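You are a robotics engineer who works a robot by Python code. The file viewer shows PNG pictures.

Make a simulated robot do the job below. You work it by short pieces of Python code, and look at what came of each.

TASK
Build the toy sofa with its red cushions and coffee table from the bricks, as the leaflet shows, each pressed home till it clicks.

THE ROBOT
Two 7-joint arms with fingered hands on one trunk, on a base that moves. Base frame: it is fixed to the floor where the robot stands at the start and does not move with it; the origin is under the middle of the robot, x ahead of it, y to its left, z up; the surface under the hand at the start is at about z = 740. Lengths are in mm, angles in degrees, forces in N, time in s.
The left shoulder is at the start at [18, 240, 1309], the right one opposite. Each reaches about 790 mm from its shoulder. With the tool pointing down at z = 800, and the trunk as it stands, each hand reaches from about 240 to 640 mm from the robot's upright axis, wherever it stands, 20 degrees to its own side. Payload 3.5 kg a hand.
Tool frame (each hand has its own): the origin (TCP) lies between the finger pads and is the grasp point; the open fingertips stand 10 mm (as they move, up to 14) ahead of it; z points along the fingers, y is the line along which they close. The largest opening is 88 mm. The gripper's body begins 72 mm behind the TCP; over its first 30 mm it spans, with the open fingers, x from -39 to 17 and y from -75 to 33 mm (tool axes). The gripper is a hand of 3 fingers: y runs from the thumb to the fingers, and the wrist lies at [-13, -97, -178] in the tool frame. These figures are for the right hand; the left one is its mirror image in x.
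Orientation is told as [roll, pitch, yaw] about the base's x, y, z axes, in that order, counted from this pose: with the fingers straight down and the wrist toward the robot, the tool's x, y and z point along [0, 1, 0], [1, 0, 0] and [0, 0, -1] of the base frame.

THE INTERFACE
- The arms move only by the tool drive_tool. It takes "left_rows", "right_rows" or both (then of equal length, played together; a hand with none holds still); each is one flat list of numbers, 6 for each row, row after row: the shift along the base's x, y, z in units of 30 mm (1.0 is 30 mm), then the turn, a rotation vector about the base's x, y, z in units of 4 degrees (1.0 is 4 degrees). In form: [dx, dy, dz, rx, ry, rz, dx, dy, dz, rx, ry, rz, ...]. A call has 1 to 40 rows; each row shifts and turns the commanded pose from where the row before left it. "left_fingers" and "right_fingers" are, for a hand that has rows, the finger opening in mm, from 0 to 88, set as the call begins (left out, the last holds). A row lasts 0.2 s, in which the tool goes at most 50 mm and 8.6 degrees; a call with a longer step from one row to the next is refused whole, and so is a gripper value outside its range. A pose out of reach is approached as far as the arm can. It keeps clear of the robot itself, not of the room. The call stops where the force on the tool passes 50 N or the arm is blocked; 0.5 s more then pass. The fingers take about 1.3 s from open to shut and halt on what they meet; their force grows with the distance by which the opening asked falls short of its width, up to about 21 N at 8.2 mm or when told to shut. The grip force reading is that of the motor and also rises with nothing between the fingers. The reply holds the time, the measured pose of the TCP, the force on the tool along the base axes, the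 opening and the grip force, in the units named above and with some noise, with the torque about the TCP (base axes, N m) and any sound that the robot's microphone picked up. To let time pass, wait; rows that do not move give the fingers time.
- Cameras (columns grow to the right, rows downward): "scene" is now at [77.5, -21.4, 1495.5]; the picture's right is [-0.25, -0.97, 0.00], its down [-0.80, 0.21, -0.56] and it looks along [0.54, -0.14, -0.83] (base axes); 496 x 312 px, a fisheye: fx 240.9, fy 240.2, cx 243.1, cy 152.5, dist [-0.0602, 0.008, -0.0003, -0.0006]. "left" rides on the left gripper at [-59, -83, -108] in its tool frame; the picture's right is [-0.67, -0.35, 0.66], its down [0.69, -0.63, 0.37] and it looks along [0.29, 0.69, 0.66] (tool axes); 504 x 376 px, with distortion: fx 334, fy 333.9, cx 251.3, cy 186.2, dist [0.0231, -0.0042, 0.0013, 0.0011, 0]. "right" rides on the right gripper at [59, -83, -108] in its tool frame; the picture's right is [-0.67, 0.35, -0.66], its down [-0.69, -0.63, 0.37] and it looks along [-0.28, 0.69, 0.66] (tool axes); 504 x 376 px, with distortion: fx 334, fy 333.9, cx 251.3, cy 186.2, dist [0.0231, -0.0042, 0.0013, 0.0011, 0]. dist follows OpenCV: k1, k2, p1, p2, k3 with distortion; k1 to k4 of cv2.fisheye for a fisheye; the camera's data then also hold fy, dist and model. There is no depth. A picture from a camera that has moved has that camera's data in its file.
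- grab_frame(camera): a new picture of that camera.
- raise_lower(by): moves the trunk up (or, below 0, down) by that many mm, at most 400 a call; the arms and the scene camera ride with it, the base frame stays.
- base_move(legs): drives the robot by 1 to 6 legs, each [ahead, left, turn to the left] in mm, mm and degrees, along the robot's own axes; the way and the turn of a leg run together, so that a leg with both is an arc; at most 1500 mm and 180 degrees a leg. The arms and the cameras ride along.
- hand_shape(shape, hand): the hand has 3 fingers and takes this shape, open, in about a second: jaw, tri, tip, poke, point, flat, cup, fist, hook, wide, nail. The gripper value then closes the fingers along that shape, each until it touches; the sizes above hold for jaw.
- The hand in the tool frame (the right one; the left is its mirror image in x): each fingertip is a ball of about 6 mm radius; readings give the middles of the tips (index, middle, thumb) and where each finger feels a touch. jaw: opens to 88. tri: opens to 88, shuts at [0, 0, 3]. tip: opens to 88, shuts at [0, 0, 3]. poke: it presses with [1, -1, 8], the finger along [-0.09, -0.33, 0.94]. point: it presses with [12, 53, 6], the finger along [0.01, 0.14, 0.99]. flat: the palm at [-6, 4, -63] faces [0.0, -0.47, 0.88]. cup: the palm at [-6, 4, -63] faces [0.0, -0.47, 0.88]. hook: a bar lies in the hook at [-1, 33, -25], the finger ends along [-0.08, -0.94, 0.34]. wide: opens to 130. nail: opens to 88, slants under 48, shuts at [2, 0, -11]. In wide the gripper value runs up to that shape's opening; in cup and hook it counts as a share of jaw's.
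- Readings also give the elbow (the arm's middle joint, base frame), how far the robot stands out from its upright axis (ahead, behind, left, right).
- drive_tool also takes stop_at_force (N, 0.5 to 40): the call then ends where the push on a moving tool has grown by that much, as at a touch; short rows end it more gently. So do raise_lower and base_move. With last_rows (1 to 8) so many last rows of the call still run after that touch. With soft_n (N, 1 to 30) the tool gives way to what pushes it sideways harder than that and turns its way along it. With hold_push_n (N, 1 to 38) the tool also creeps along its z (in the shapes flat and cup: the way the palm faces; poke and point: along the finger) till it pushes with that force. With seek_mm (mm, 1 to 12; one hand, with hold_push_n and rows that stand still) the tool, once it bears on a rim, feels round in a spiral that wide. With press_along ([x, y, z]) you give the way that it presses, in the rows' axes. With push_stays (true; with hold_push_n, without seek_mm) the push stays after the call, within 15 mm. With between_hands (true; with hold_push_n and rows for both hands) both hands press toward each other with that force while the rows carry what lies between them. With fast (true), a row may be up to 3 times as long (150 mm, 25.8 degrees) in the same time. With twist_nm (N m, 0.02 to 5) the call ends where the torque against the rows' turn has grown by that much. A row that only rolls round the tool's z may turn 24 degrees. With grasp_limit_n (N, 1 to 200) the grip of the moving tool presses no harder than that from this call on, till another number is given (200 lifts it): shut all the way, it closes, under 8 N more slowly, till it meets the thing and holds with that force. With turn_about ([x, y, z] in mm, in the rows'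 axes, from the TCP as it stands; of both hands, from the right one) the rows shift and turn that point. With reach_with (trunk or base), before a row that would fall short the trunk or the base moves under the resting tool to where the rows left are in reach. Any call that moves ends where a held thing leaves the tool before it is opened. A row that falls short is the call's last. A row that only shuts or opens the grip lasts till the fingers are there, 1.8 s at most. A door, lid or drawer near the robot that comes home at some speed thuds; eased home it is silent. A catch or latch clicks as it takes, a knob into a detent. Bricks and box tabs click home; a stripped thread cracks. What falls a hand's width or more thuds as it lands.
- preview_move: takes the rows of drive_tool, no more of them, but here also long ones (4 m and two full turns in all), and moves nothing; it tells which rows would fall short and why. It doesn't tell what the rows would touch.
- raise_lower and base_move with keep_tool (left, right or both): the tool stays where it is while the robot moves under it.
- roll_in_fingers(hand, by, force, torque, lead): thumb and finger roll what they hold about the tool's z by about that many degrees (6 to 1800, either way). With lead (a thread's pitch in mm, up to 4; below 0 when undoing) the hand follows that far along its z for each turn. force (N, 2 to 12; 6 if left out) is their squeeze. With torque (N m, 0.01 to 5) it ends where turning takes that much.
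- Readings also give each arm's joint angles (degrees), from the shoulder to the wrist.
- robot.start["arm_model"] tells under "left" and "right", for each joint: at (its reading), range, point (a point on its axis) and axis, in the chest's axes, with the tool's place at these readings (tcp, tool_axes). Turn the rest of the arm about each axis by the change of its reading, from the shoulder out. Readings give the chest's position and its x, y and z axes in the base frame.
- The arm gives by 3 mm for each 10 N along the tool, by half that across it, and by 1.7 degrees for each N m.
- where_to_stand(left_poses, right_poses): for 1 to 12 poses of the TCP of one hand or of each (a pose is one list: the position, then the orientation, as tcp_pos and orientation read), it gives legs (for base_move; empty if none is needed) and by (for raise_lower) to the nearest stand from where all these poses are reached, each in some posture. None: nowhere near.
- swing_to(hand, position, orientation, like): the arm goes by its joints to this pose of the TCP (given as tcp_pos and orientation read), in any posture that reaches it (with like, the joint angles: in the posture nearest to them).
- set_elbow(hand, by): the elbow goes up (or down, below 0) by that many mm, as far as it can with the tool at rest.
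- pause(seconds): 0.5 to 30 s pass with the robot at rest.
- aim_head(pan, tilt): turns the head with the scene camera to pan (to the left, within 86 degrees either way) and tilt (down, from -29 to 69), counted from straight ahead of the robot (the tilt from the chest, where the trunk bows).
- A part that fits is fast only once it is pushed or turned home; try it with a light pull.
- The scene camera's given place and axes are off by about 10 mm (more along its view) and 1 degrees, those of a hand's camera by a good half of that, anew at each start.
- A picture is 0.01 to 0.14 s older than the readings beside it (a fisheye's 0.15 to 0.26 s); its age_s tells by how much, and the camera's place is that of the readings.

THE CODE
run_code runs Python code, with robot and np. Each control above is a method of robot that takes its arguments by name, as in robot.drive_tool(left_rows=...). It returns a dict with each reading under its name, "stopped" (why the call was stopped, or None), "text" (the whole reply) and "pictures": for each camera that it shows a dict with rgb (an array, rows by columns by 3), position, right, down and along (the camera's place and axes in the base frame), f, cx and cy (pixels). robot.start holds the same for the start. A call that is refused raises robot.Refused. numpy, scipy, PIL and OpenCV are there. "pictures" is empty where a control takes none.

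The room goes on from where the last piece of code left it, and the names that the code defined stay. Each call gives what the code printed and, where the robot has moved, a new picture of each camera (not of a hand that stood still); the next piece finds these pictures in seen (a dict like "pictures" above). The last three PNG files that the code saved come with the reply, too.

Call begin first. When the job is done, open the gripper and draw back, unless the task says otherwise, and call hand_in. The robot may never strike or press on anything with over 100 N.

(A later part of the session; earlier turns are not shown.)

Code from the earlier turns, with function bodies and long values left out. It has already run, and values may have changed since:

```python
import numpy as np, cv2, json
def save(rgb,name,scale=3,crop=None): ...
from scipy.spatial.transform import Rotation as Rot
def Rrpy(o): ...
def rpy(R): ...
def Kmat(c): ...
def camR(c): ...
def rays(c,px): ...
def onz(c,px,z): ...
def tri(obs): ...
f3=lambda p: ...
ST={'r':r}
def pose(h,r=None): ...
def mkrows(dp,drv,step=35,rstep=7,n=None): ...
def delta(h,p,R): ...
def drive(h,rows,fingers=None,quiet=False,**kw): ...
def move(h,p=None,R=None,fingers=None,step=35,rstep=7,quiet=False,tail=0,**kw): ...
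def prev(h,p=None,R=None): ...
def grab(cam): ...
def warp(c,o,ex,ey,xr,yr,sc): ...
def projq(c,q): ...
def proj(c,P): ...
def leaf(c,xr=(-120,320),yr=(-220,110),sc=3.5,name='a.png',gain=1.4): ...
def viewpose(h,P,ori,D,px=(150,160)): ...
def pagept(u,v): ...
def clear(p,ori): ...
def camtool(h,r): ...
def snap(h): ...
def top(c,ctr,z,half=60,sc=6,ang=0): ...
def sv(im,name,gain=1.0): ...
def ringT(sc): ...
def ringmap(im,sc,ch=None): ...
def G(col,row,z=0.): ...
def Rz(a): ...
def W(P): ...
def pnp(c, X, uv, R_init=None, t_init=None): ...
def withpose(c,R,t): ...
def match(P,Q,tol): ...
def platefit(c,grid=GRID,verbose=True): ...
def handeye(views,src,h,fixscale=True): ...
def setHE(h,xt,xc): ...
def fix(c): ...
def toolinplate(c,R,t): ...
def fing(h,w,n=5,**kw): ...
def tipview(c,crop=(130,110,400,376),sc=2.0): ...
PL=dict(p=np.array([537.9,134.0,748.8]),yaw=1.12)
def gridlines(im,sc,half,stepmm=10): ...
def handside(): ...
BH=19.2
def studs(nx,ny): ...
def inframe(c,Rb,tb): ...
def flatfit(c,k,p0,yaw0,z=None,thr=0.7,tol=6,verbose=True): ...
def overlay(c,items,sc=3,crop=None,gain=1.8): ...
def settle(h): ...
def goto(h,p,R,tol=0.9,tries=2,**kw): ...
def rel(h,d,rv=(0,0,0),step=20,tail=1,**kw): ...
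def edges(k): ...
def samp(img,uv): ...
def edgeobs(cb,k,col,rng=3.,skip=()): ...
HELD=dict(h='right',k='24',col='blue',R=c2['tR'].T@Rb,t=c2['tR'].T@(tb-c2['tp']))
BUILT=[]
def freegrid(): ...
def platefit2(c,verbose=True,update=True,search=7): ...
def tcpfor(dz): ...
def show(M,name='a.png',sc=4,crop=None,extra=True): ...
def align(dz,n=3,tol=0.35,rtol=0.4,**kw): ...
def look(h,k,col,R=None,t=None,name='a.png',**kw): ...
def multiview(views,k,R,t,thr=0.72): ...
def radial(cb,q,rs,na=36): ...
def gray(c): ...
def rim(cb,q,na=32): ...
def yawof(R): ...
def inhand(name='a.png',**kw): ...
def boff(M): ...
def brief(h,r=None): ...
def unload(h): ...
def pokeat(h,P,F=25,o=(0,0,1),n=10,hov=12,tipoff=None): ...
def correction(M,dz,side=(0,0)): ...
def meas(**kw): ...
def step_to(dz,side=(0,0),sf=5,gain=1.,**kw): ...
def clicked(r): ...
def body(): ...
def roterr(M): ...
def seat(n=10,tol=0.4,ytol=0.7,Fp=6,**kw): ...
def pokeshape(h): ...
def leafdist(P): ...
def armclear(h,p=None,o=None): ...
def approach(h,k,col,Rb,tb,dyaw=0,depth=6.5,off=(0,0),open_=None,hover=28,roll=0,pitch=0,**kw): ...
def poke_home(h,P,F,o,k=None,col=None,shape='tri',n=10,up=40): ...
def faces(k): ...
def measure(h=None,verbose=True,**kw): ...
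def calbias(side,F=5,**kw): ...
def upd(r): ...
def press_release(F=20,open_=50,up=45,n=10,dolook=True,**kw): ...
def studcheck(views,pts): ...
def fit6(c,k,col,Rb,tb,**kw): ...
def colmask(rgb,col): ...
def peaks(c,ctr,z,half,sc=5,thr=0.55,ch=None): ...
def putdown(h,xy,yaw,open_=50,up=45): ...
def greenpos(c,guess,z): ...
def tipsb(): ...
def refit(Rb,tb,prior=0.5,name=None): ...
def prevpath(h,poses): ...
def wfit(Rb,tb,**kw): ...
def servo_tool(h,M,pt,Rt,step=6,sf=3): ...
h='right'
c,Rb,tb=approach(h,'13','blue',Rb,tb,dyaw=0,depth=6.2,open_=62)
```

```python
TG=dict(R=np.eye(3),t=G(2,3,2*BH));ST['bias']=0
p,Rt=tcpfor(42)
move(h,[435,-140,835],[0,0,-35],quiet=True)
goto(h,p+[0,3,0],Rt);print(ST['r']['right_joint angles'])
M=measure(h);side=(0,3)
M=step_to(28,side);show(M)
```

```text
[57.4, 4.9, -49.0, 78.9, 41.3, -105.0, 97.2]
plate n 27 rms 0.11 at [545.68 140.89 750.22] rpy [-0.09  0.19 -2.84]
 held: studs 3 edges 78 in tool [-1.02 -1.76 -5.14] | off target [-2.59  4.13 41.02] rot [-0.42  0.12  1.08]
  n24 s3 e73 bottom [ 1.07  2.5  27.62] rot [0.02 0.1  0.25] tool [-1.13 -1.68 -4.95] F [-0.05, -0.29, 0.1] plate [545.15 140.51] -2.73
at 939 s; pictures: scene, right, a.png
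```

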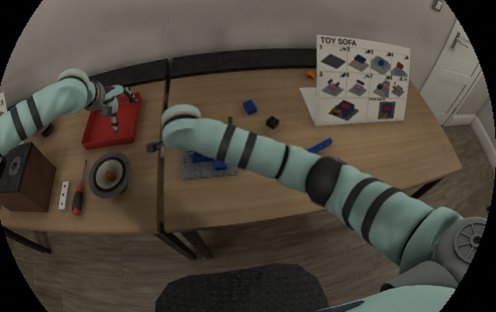

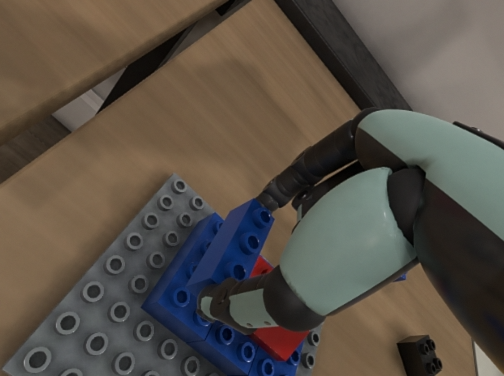

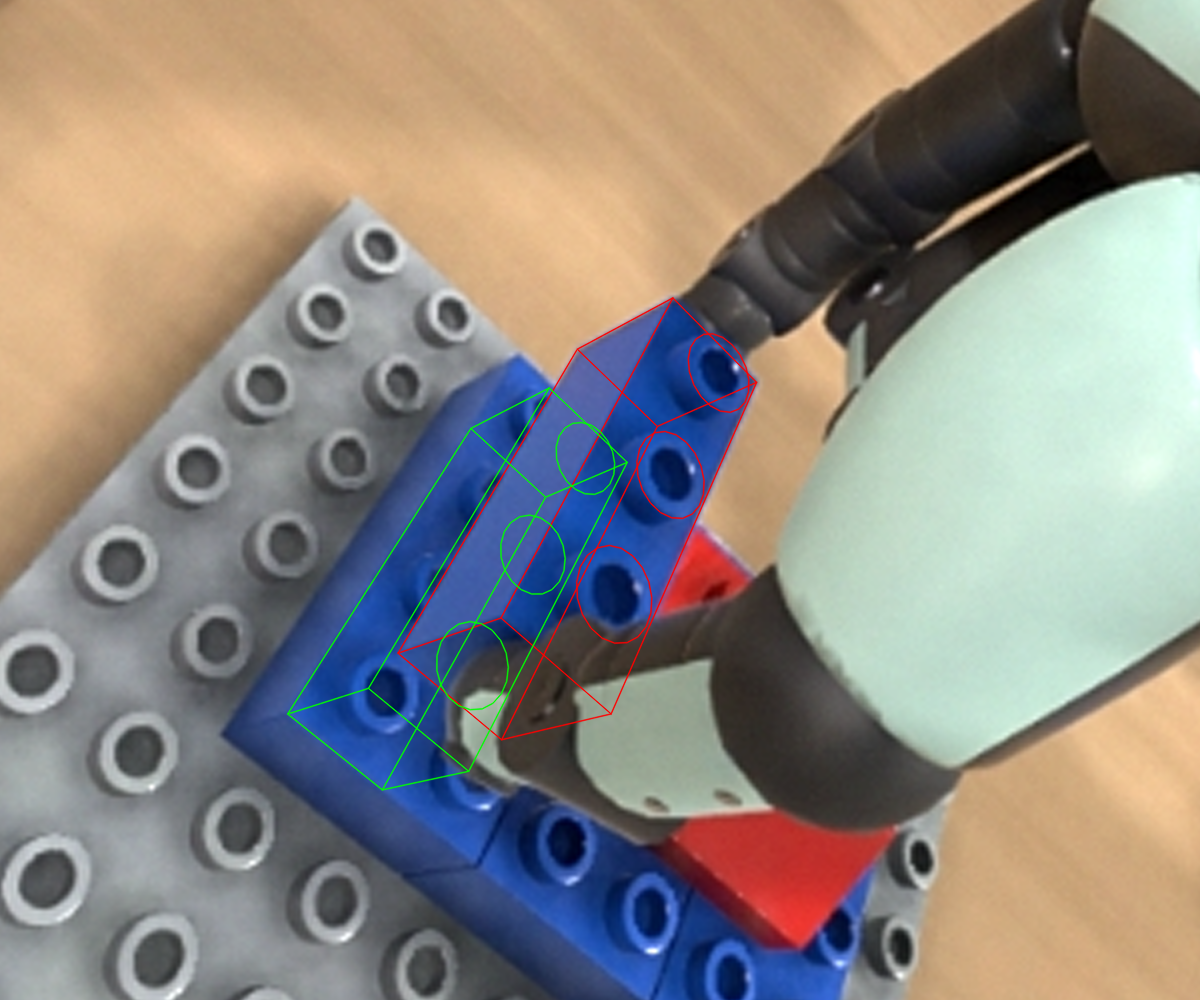

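```python
M=step_to(15,side);M=step_to(6.5,(0,1.5));
ok=seat(Fp=4.5);print(ok);show(ST['M'])
```

```text
n24 s3 e69 bottom [ 0.06  3.17 15.63] rot [-0.06 -0.1  -0.39] tool [-0.92 -1.98 -5.34] F [0.18, -0.14, 0.09] plate [544.84 141.01] -2.93
  n24 s3 e64 bottom [-0.01  0.23  5.73] rot [-0.92 -0.44  2.03] tool [-1.9  -1.61 -4.83] F [-0.53, -0.08, -0.09] plate [545.84 141.91] -2.91
  n23 s3 e63 bottom [-0.28  0.54  5.63] rot [-0.03  0.33 -0.81] tool [-1.31 -2.05 -5.31] F [0.15, -0.2, -0.02] plate [545.48 140.41] -2.95
  n24 s3 e63 bottom [-0.34  0.5   3.97] rot [-0.01 -0.09 -0.04] tool [-1.34 -1.99 -5.24] F [0.33, 0.1, -0.33] plate [546.05 142.1 ] -2.79
  n23 s3 e63 bottom [-0.22  0.58  4.79] rot [ 0.83  0.15 -1.82] tool [-0.63 -2.12 -5.36] F [0.33, -0.05, -0.2] plate [544.66 140.64] -2.89
  n24 s3 e63 bottom [-0.47  0.34  5.08] rot [ 0.21  0.34 -0.35] tool [-0.6  -2.15 -5.41] F [0.17, 0.18, 0.0] plate [544.64 140.66] -2.78
  n23 s3 e63 bottom [-0.25 -0.26  4.43] rot [-0.25 -0.04  1.53] tool [-1.07 -2.06 -5.57] F [0.19, -0.05, -0.02] plate [544.42 141.67] -2.88
  n24 s3 e63 bottom [ 0.59 -0.58  3.79] rot [-0.67  0.15  0.33] tool [-1.17 -1.94 -5.44] F [-0.04, 0.1, 0.06] plate [545.77 141.41] -2.85
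  n24 s3 e64 bottom [0.34 0.25 5.52] rot [0.23 0.15 0.35] tool [-1.16 -1.95 -5.47] F [-0.17, 0.12, 0.12] plate [544.98 141.32] -3.01
  n23 s3 e62 bottom [-0.74 -0.51  4.41] rot [ 0.12 -0.22 -0.14] tool [-1.13 -2.   -5.53] F [-0.09, 0.0, -0.11] plate [545.68 141.02] -2.91
  n24 s3 e64 bottom [1.   0.13 4.67] rot [ 0.65 -0.11 -1.2 ] tool [-0.74 -1.88 -5.14] F [-0.22, -0.1, -0.24] plate [544.21 141.13] -2.78
  n24 s3 e63 bottom [-0.93 -0.06  4.39] rot [-0.12 -0.   -0.28] tool [-0.74 -1.97 -5.2 ] F [0.07, -0.12, -0.11] plate [545.12 141.26] -2.89
False
at 954 s; pictures: scene, right, a.png
```

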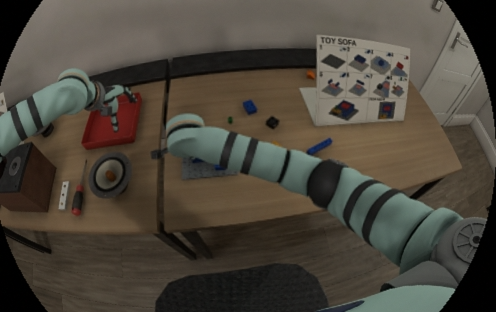

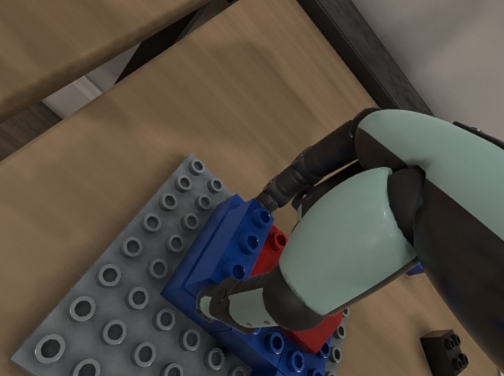

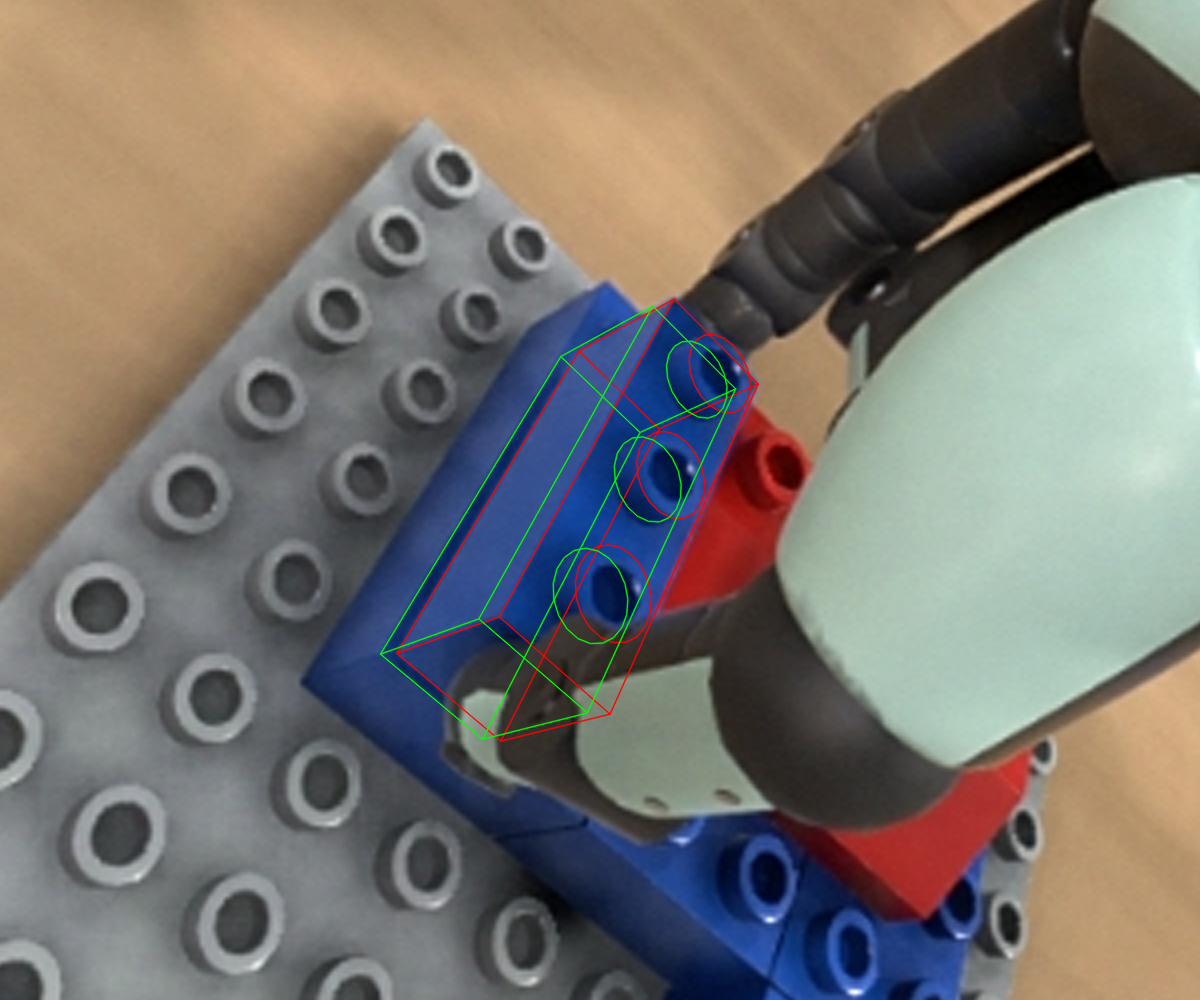

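```python
def measavg(n=3,**kw):
    Ms=[measure(verbose=False,**kw) for i in range(n)];M=dict(Ms[-1])
    M['Rb']=Rot.from_matrix([m['Rb'] for m in Ms]).mean().as_matrix();M['tb']=np.mean([m['tb'] for m in Ms],0)
    M['Rt']=Rot.from_matrix([m['Rt'] for m in Ms]).mean().as_matrix();M['pt']=np.mean([m['pt'] for m in Ms],0)
    HELD['R']=M['Rt'].T@M['Rb'];HELD['t']=M['Rt'].T@(M['tb']-M['ray']*ST.get('bias',0)-M['pt']);ST['M']=M
    print('  avg bottom',boff(M),'sd',np.std([boff(m) for m in Ms],0),'rot',roterr(M),'sd',np.std([roterr(m) for m in Ms],0),'tool',HELD['t'],'F',ST['r'][HELD['h']+'_mean force'])
    return M
M=measavg(5)
```

```text
avg bottom [-0.63 -0.73  4.12] sd [0.19 0.37 0.17] rot [-0.27 -0.28  1.13] sd [0.1  0.16 0.7 ] tool [-1.37 -1.74 -4.93] F [-0.15, -0.1, 0.08]
at 957 s; pictures: scene
```

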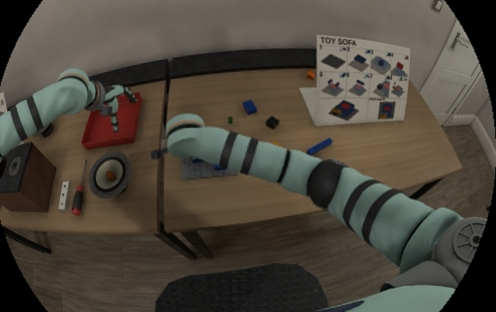

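```python
M=measavg(4,ew=1.2);M=measavg(4,ew=1.2,sthr=2.)
print(Rot.from_matrix(Rrpy([0,0,0])@HELD['R']).as_euler('xyz',degrees=True))
M=ST['M'];u=proj(M['cp'],[M['tb']-[0,0,12]])[0]
im=overlay(M['cp'],[('13',M['Rb'],M['tb'],(255,0,0))],7,(u[0]-75,u[1]-70,u[0]+75,u[1]+70),gain=2.5);sv(im,'a.png')
```

```text
avg bottom [-1.62  0.22  5.09] sd [0.04 0.01 0.06] rot [0.04 0.24 0.02] sd [0.01 0.03 0.01] tool [-0.52 -2.53 -5.89] F [0.2, 0.11, -0.07]
  avg bottom [-2.96  1.14  6.44] sd [0.11 0.09 0.1 ] rot [ 0.88  1.21 -0.3 ] sd [0.08 0.07 0.02] tool [ 0.08 -3.47 -7.21] F [0.07, -0.02, -0.04]
[ 0.03  1.16 -0.71]
at 961 s; pictures: scene, a.png
```

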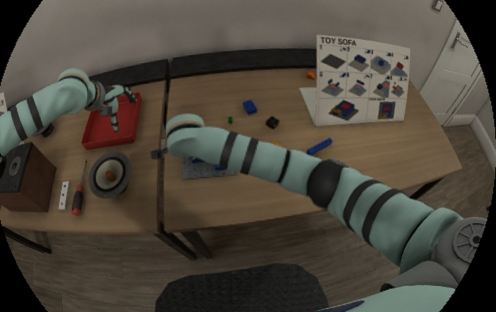

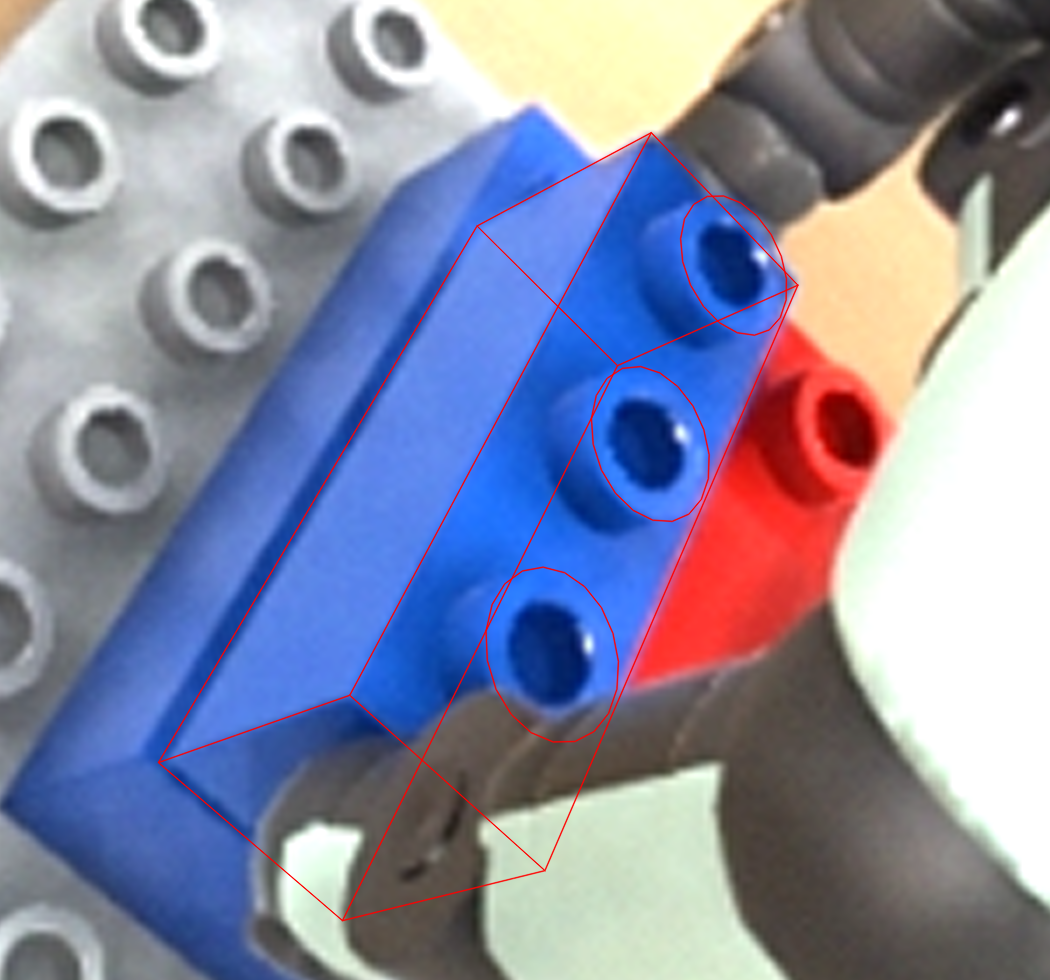

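```python
ST['bias']=0;KW=dict(ew=1.2)
M=meas(**KW)
rel(h,(-1.5,0.6,0.5),quiet=True);M=meas(**KW)
drive(h,[0]*6*7,hold_push_n=3,quiet=True,press_along=[0,0,-1]);M=measavg(2,**KW)
ST['bias']=(4.2-boff(M)[2])/M['ray'][2];print('bias',ST['bias'],M['ray'])
M=meas(**KW)
rel(h,(0,0,1.8),quiet=True);M=meas(**KW)
```

```text
n23 s3 e62 bottom [-1.59  0.23  5.04] rot [0.1  0.22 0.03] tool [-0.55 -2.5  -5.82] F [0.07, -0.34, -0.12] plate [545.14 141.24] -2.90
  n23 s3 e61 bottom [-2.61  0.41  5.24] rot [-0.01  0.22  0.03] tool [-0.57 -2.45 -5.77] F [-0.03, 0.1, 0.08] plate [545.55 140.94] -2.87
  avg bottom [-2.79  0.6   4.23] sd [0.02 0.01 0.04] rot [ 0.07 -0.28  0.02] sd [0.02 0.01 0.  ] tool [-0.55 -2.59 -6.19] F [0.99, -0.03, 2.24]
bias 0.03784056172499959 [ 0.56 -0.36 -0.75]
  n23 s3 e61 bottom [-2.72  0.56  4.15] rot [ 0.05 -0.35  0.03] tool [-0.57 -2.55 -6.14] F [0.74, -0.74, 2.48] plate [545.39 140.93] -2.89
  n23 s3 e61 bottom [-2.05  0.43  4.55] rot [-0.09  0.37  0.43] tool [-0.65 -2.29 -5.92] F [0.08, -0.1, -0.13] plate [545.48 141.9 ] -2.89
at 967 s; pictures: scene
```

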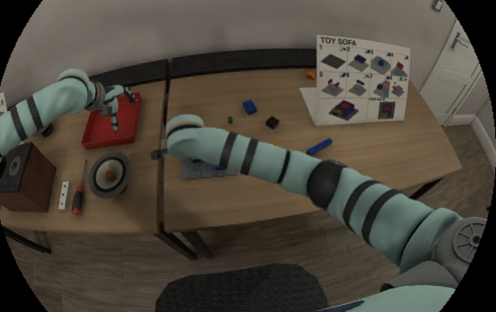

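```python
def seat2(n=12,tol=0.35,ytol=0.6,Fp=4.5,g=0.7,**kw):
    h=HELD['h'];M=ST['M']
    for i in range(n):
        b=boff(M);e=roterr(M)
        if (np.hypot(*b[:2])<tol and abs(e[2])<ytol and b[2]<5.6 and abs(e[:2]).max()<1.8) or (b[2]<3.85 and np.hypot(*b[:2])<0.6 and abs(e[2])<1.2):
            drive(h,[0]*6*6,hold_push_n=Fp,quiet=True,press_along=[0,0,-1]);M=meas(**kw)
            if boff(M)[2]<3.85: return True
            dp,drv=correction(M,4.4);dp[2]+=0.3*ST['r'][h+'_mean force'][2];drive(h,mkrows(dp,drv*0.6)+[0]*6,quiet=True);M=meas(**kw);continue
        dp,drv=correction(M,4.6)
        if abs(e[:2]).max()<0.7 and abs(e[2])<ytol*0.7: drv*=0;dp=Rz(PL['yaw'])@(np.array([0,0,4.6])-b)
        dp[2]+=0.3*max(0,ST['r'][h+'_mean force'][2]-0.5)
        drive(h,mkrows(dp*g,drv*g,step=5)+[0]*6,quiet=True);M=meas(**kw)
    return False
ok=seat2(**KW);print(ok);show(ST['M'])
```

```text
n22 s3 e62 bottom [-0.96 -0.23  4.19] rot [-0.21 -0.2   0.51] tool [-0.66 -2.27 -5.94] F [-0.1, 0.0, 0.62] plate [544.48 142.57] -2.89
  n23 s3 e63 bottom [-0.04 -0.32  4.33] rot [-0.34 -0.12  0.07] tool [-0.71 -2.17 -5.79] F [-0.09, 0.03, -0.17] plate [545.04 141.89] -2.90
  n24 s3 e62 bottom [ 0.08 -0.09  2.87] rot [ 0.7  -0.24  0.15] tool [-0.9  -2.22 -6.41] F [0.46, -0.2, 4.41] plate [545.6  141.26] -2.84
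True
at 971 s; pictures: scene, a.png
```

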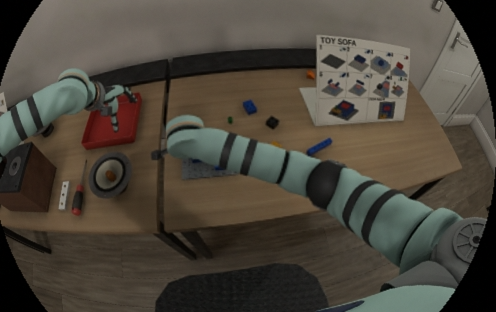

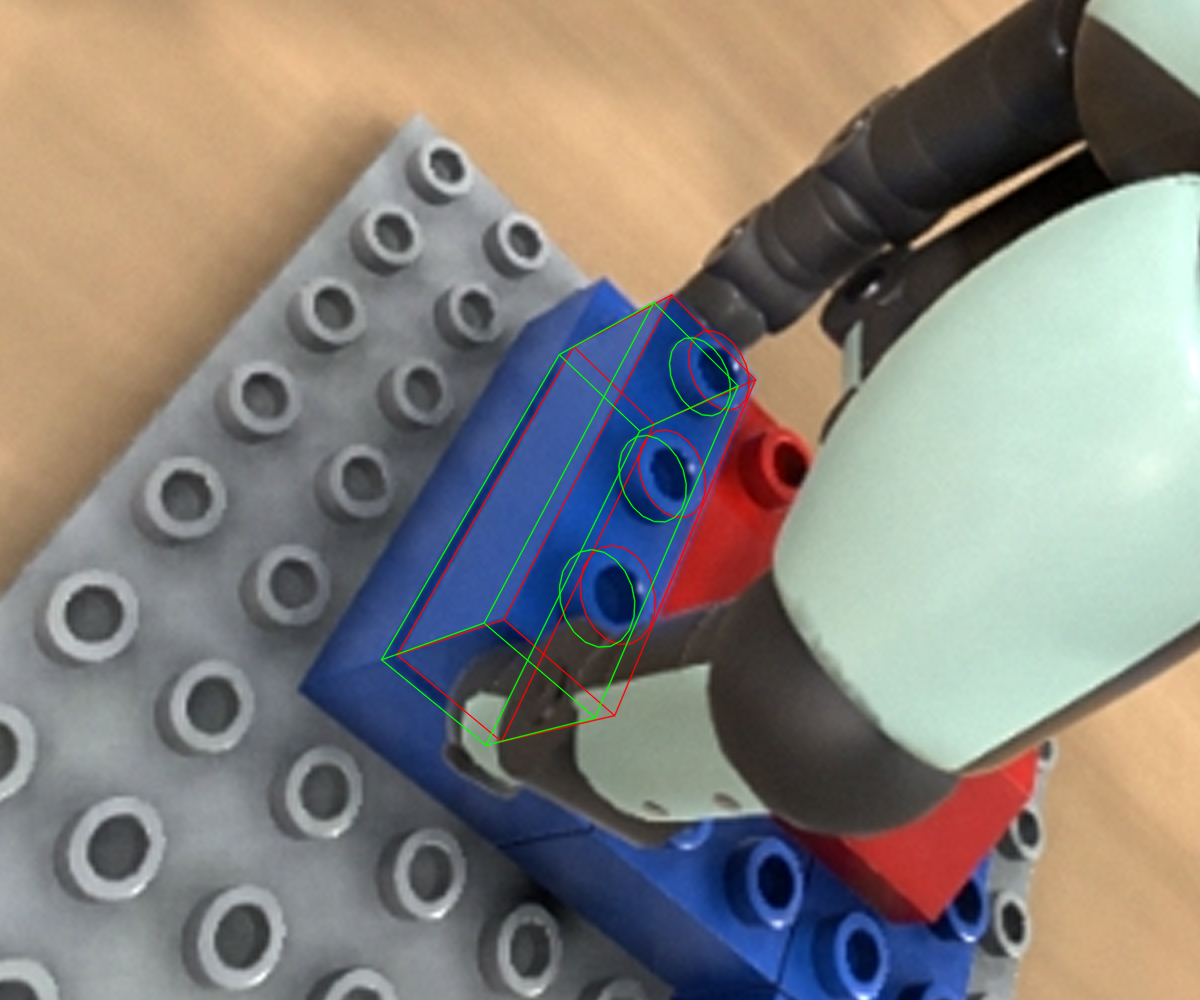

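```python
press_release(F=15,open_=62,up=40,**KW)
```

```text
>> heard: click
right t 972.7 pos [556.7, 180.5, 780.4] ori [0.7, -0.3, -2.9] F [0.94, -0.39, 11.87] T [-0.04, 0.05, 0.04] w 36.5 gf 21.5
  n22 s3 e61 bottom [ 0.05 -0.07 -0.04] rot [ 0.04 -0.21  0.3 ] tool [-0.69 -2.14 -7.49] F [0.8, -0.38, 14.79] plate [544.36 140.33] -2.86
right t 976.3 pos [556.6, 181.6, 781.9] ori [0.7, -0.3, -3.1] F [0.01, -0.8, 2.78] T [0.02, -0.01, 0.03] w 40.5 gf 6.2
plate n 24 rms 0.11 at [544.5  142.77 749.83] rpy [-0.09  0.12 -3.12]
 brick: studs 3 edges 74 off target [-0.53  0.32  1.11] rot [ 0.37  0.73 -0.12]
sounds [(972.7, 'heard: click')]
at 980 s; pictures: scene, right, a.png
```

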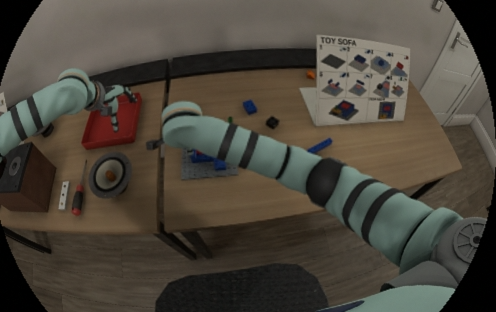

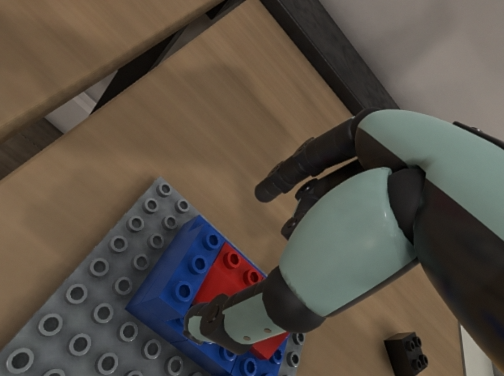

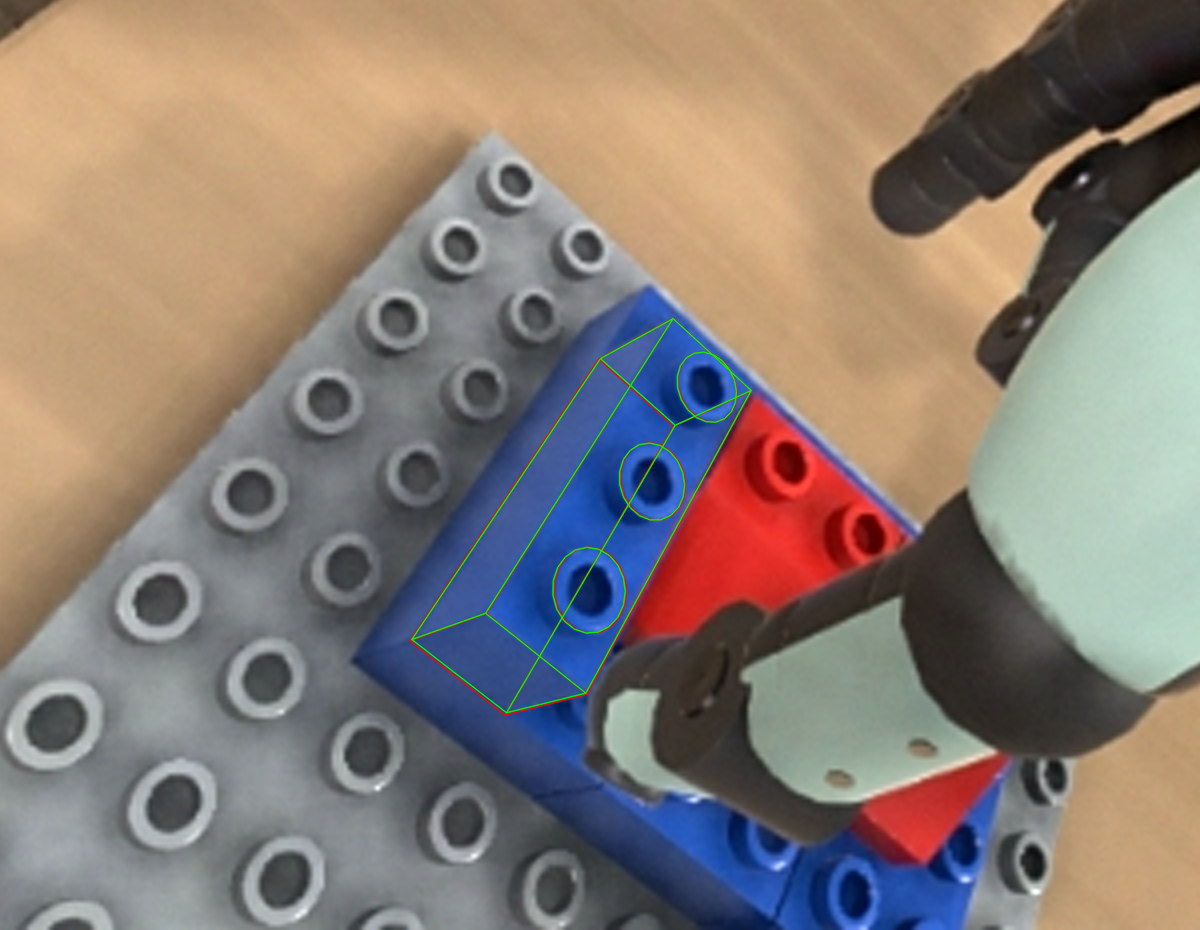

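```python
BUILT.append(('13','blue',TG['R'],TG['t']))
ok=prevpath(h,[([470,0,850],[0,0,-10]),([420,-218,830],[0,0,-70]),([420,-218,754],[0,0,-70])])
if ok:
    move(h,[470,0,850],[0,0,-10],quiet=True);move(h,[420,-218,830],[0,0,-70],quiet=True,tail=2);body();print(ST['r']['right_joint angles'])
    c=fix(snap(h));q,yw=flatfit(c,'13',np.array([419,-217,761.3]),-70)
    Rb,tb=fit6(c,'13','blue',Rz(yw),q,prior=0.5)
    sv(overlay(c,[('13',Rb,tb,(255,0,0))],3),'a.png')
```

```text
15 every row is in reach
base [18.4, 117.4, -0.2] chest [34.5, 122.8, 1153.2] pitch 7.9 elbows [305.0, 573.6, 1168.7] [130.3, -173.4, 857.4] [-229.0, 225.0] None
[12.7, 11.6, 0.0, 123.7, 37.3, -152.5, 123.6]
13 n 3 at [ 420.84 -216.12] yaw -69.12 scale 0.9981 rms 0.00
fit 13 studs 3 edge pts 138 at [ 420.87 -216.05  761.37] rpy [ -0.07   0.18 -69.22]
at 986 s; pictures: scene, right, a.png
```

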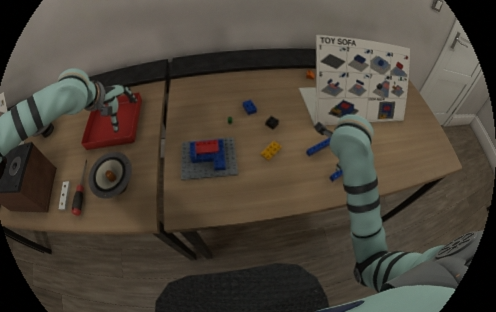

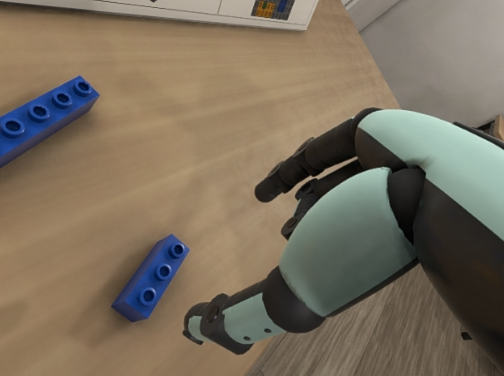

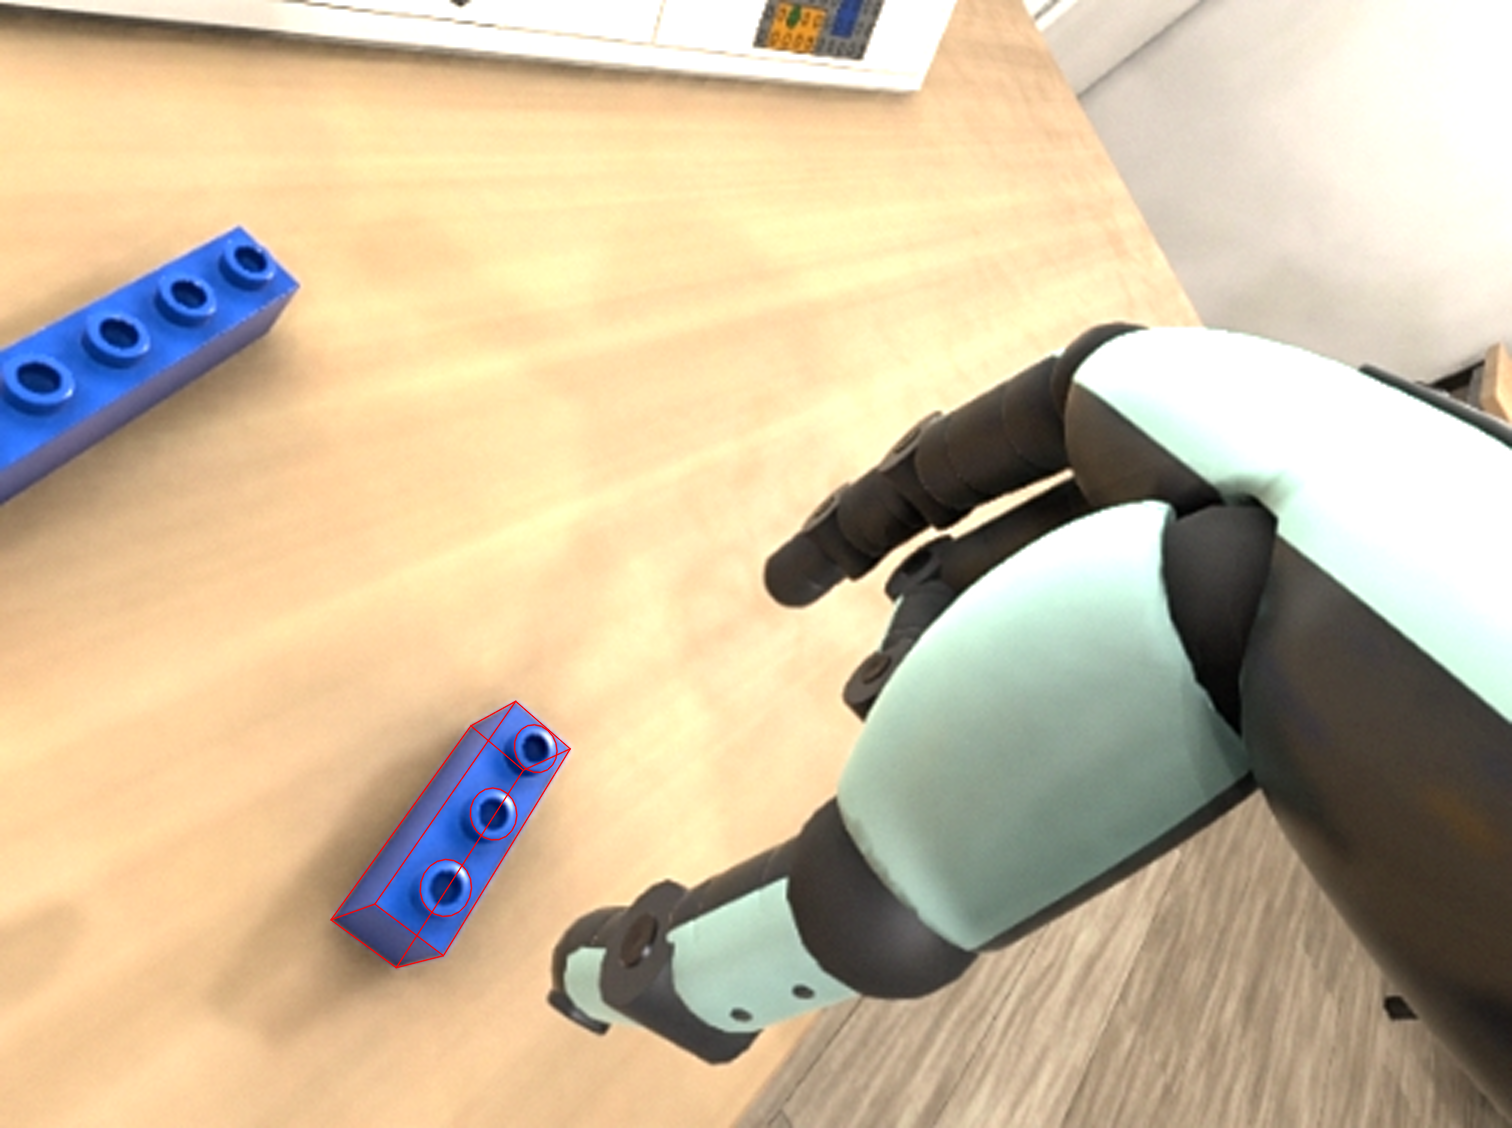

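```python
c,Rb,tb=approach(h,'13','blue',Rb,tb,dyaw=0,depth=5.4,open_=62)
fing(h,0,8,grasp_limit_n=200);brief(h)
rel(h,(0,0,12),step=6)
inhand(None,**KW);tipsb();H0=dict(HELD)
TG=dict(R=np.eye(3),t=G(7,3,2*BH));ST['bias']=0
p,Rt=tcpfor(42)
move(h,[425,-205,835],[0,0,-60],quiet=True)
goto(h,p+[0,-3,0],Rt);print(ST['r']['right_joint angles'])
M=measure(h,**KW);side=(0,-3)
M=step_to(28,side,**KW);show(M)
```

```text
fit 13 studs 3 edge pts 135 at [ 420.37 -214.87  762.17] rpy [ -0.11   0.08 -69.27]
fit 13 studs 3 edge pts 114 at [ 420.61 -216.17  762.49] rpy [ -0.16   0.15 -69.24]
fit 13 studs 2 edge pts 110 at [ 421.6  -215.7   761.55] rpy [ -0.15  -0.1  -69.17]
fit 13 studs 3 edge pts 104 at [ 421.02 -216.97  762.31] rpy [ -0.06   0.09 -69.02]
in tool [-0.21  0.3  -5.01]
right t 995.2 pos [421.1, -216.7, 757.3] ori [0.0, 0.1, -68.8] F [-0.11, 0.13, -0.08] T [-0.01, -0.01, -0.01] w 37.5 gf 20.8
right t 996.0 pos [420.6, -215.6, 769.4] ori [0.0, 0.1, -68.8] F [1.3, -0.6, 0.5] T [-0.02, 0.0, -0.01] w 37.5 gf 21.3
fit 13 studs 2 edge pts 93 at [ 420.83 -214.31  774.56] rpy [  0.39   0.32 -66.45]
in tool [ 0.76 -1.31 -5.26] tips [[2.4, 25.8, 4.3], [-7.0, -1.9, -48.7], [-0.4, -27.8, 2.5]] touch [[1.8, 23.1, 4.1], None, [0.0, -24.8, 3.3]]
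tips in brick frame [[27.2, 0.5, 14.0], [-1.1, -7.4, 66.9], [-26.5, -0.1, 15.6]]
[47.6, 13.2, -41.9, 93.0, 41.0, -111.6, 95.2]
plate n 33 rms 0.11 at [544.96 141.78 749.97] rpy [ 0.08  0.11 -3.02]
 held: studs 3 edges 83 in tool [ 2.08 -0.8  -4.78] | off target [ 0.56  0.42 43.07] rot [ 1.07 -0.03  0.12]
  n29 s3 e77 bottom [-0.39 -2.98 27.9 ] rot [ 0.39  0.23 -1.08] tool [ 2.57 -0.63 -4.81] F [0.19, 0.21, -0.01] plate [544.74 141.1 ] -3.06
at 1006 s; pictures: scene, right, a.png
```

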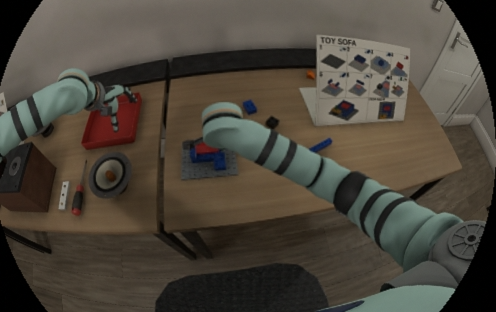

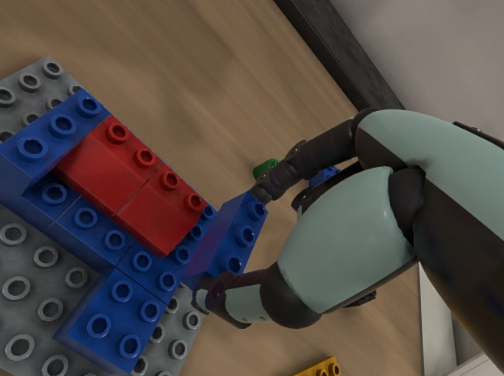

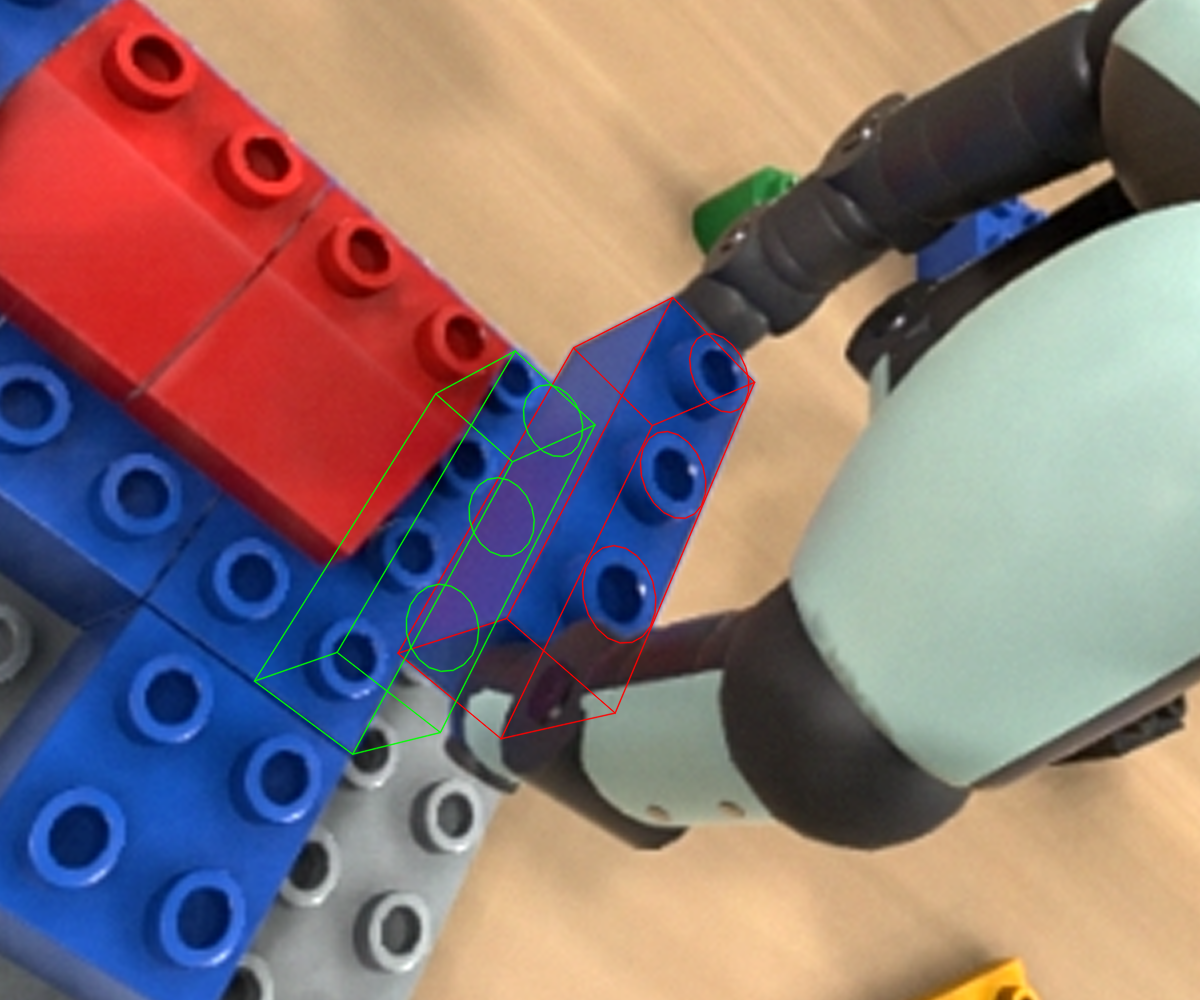

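```python
r=ST['r'];print(r['right_fingertips'],r.get('right_touch'))
r=fing(h,0,4,grasp_limit_n=15);print(r['right_fingertips'],r.get('right_touch'),r['right_gripper_force'])
M=meas(**KW);M=meas(**KW);tipsb()
for i,e in enumerate(edges('13')): print(i,np.array(e).round(1).tolist(),sum(o[0]==i for o in fit6.eo))
```

```text
[[3.9, 25.6, 3.9], [-7.0, -1.9, -48.7], [1.9, -27.6, 2.9]] [[4.1, 22.5, 4.0], None, [1.6, -24.9, 2.4]]
[[-0.5, 24.9, 3.0], [-7.0, -1.9, -48.7], [1.9, -28.7, 3.2]] [[0.2, 21.8, 3.3], None, [2.2, -24.7, 2.9]] 15.0
  n30 s3 e87 bottom [-1.   -5.   28.23] rot [-0.87 -0.64 -4.2 ] tool [ 1.01 -1.48 -5.1 ] F [0.56, 0.13, 0.2] plate [544.73 141.05] -3.06
  n29 s3 e88 bottom [-1.07 -5.36 28.29] rot [-1.14 -0.51 -3.39] tool [ 0.73 -1.49 -5.13] F [0.21, -0.16, 0.03] plate [544.76 141.05] -3.06
tips in brick frame [[26.4, -0.8, 15.2], [-0.1, -7.5, 67.1], [-27.0, -0.4, 15.2]]
0 [[23.7, 7.7, -4.4], [23.7, -7.7, -4.4]] 2
1 [[23.7, 7.7, -23.5], [23.7, -7.7, -23.5]] 0
2 [[23.7, 7.7, -4.4], [23.7, 7.7, -23.5]] 11
3 [[23.7, -7.7, -4.4], [-23.7, -7.7, -4.4]] 14
4 [[23.7, -7.7, -23.5], [-23.7, -7.7, -23.5]] 0
5 [[23.7, -7.7, -4.4], [23.7, -7.7, -23.5]] 0
6 [[-23.7, -7.7, -4.4], [-23.7, 7.7, -4.4]] 3
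7 [[-23.7, -7.7, -23.5], [-23.7, 7.7, -23.5]] 5
8 [[-23.7, -7.7, -4.4], [-23.7, -7.7, -23.5]] 0
9 [[-23.7, 7.7, -4.4], [23.7, 7.7, -4.4]] 29
10 [[-23.7, 7.7, -23.5], [23.7, 7.7, -23.5]] 14
11 [[-23.7, 7.7, -4.4], [-23.7, 7.7, -23.5]] 10
at 1008 s; pictures: scene
```

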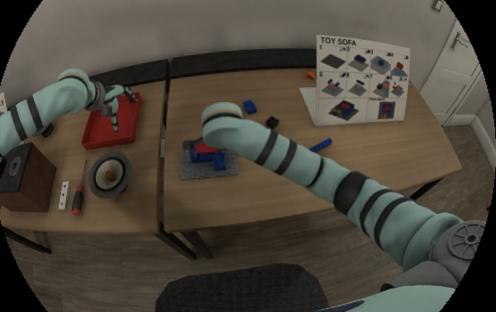

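```python
r=fing(h,0,6,grasp_limit_n=13);print(r['right_fingertips'])
M=meas(**KW);M=step_to(26,side,**KW);M=step_to(25,side,**KW)
KW2=dict(ew=1.2,skip=(10,))
M=meas(**KW2);M=step_to(14,side,**KW2);M=step_to(6.5,(-2,-1.5),**KW2);show(M);print(ST['r']['right_fingertips'])
```

```text
[[-0.5, 24.9, 3.0], [-7.0, -1.9, -48.7], [-0.9, -29.7, 2.2]]
  n29 s3 e98 bottom [-1.15 -6.29 28.29] rot [-1.95 -0.73 -2.19] tool [ 0.14 -1.62 -5.1 ] F [-0.05, 0.22, 0.15] plate [544.74 141.06] -3.06
  n32 s3 e74 bottom [ 0.19 -2.43 26.34] rot [ 0.26 -0.05  0.01] tool [ 0.09 -1.56 -5.01] F [-0.02, -0.12, 0.53] plate [544.4  141.67] -3.07
  n32 s3 e74 bottom [-0.3  -2.8  24.95] rot [-0.21  0.16 -0.04] tool [ 0.15 -1.65 -5.13] F [-0.3, 0.0, -0.38] plate [544.01 141.67] -3.07
  n32 s3 e73 bottom [-0.34 -2.73 25.  ] rot [-0.11  0.21 -0.07] tool [ 0.15 -1.67 -5.15] F [0.13, -0.22, -0.06] plate [544.01 141.64] -3.06
  n25 s3 e71 bottom [ 0.76 -3.17 12.75] rot [-0.16 -0.26  0.18] tool [-0.09 -1.25 -4.64] F [0.12, 0.14, -0.11] plate [544.84 141.85] -3.06
  n25 s3 e66 bottom [-1.67 -1.17  6.48] rot [-0.24 -0.33  0.24] tool [-0.06 -1.27 -4.68] F [-0.32, 0.69, -0.14] plate [543.49 141.07] -3.07
[[-0.5, 24.9, 3.0], [-7.0, -1.9, -48.7], [0.3, -29.6, 2.3]]
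at 1016 s; pictures: scene, right, a.png
```

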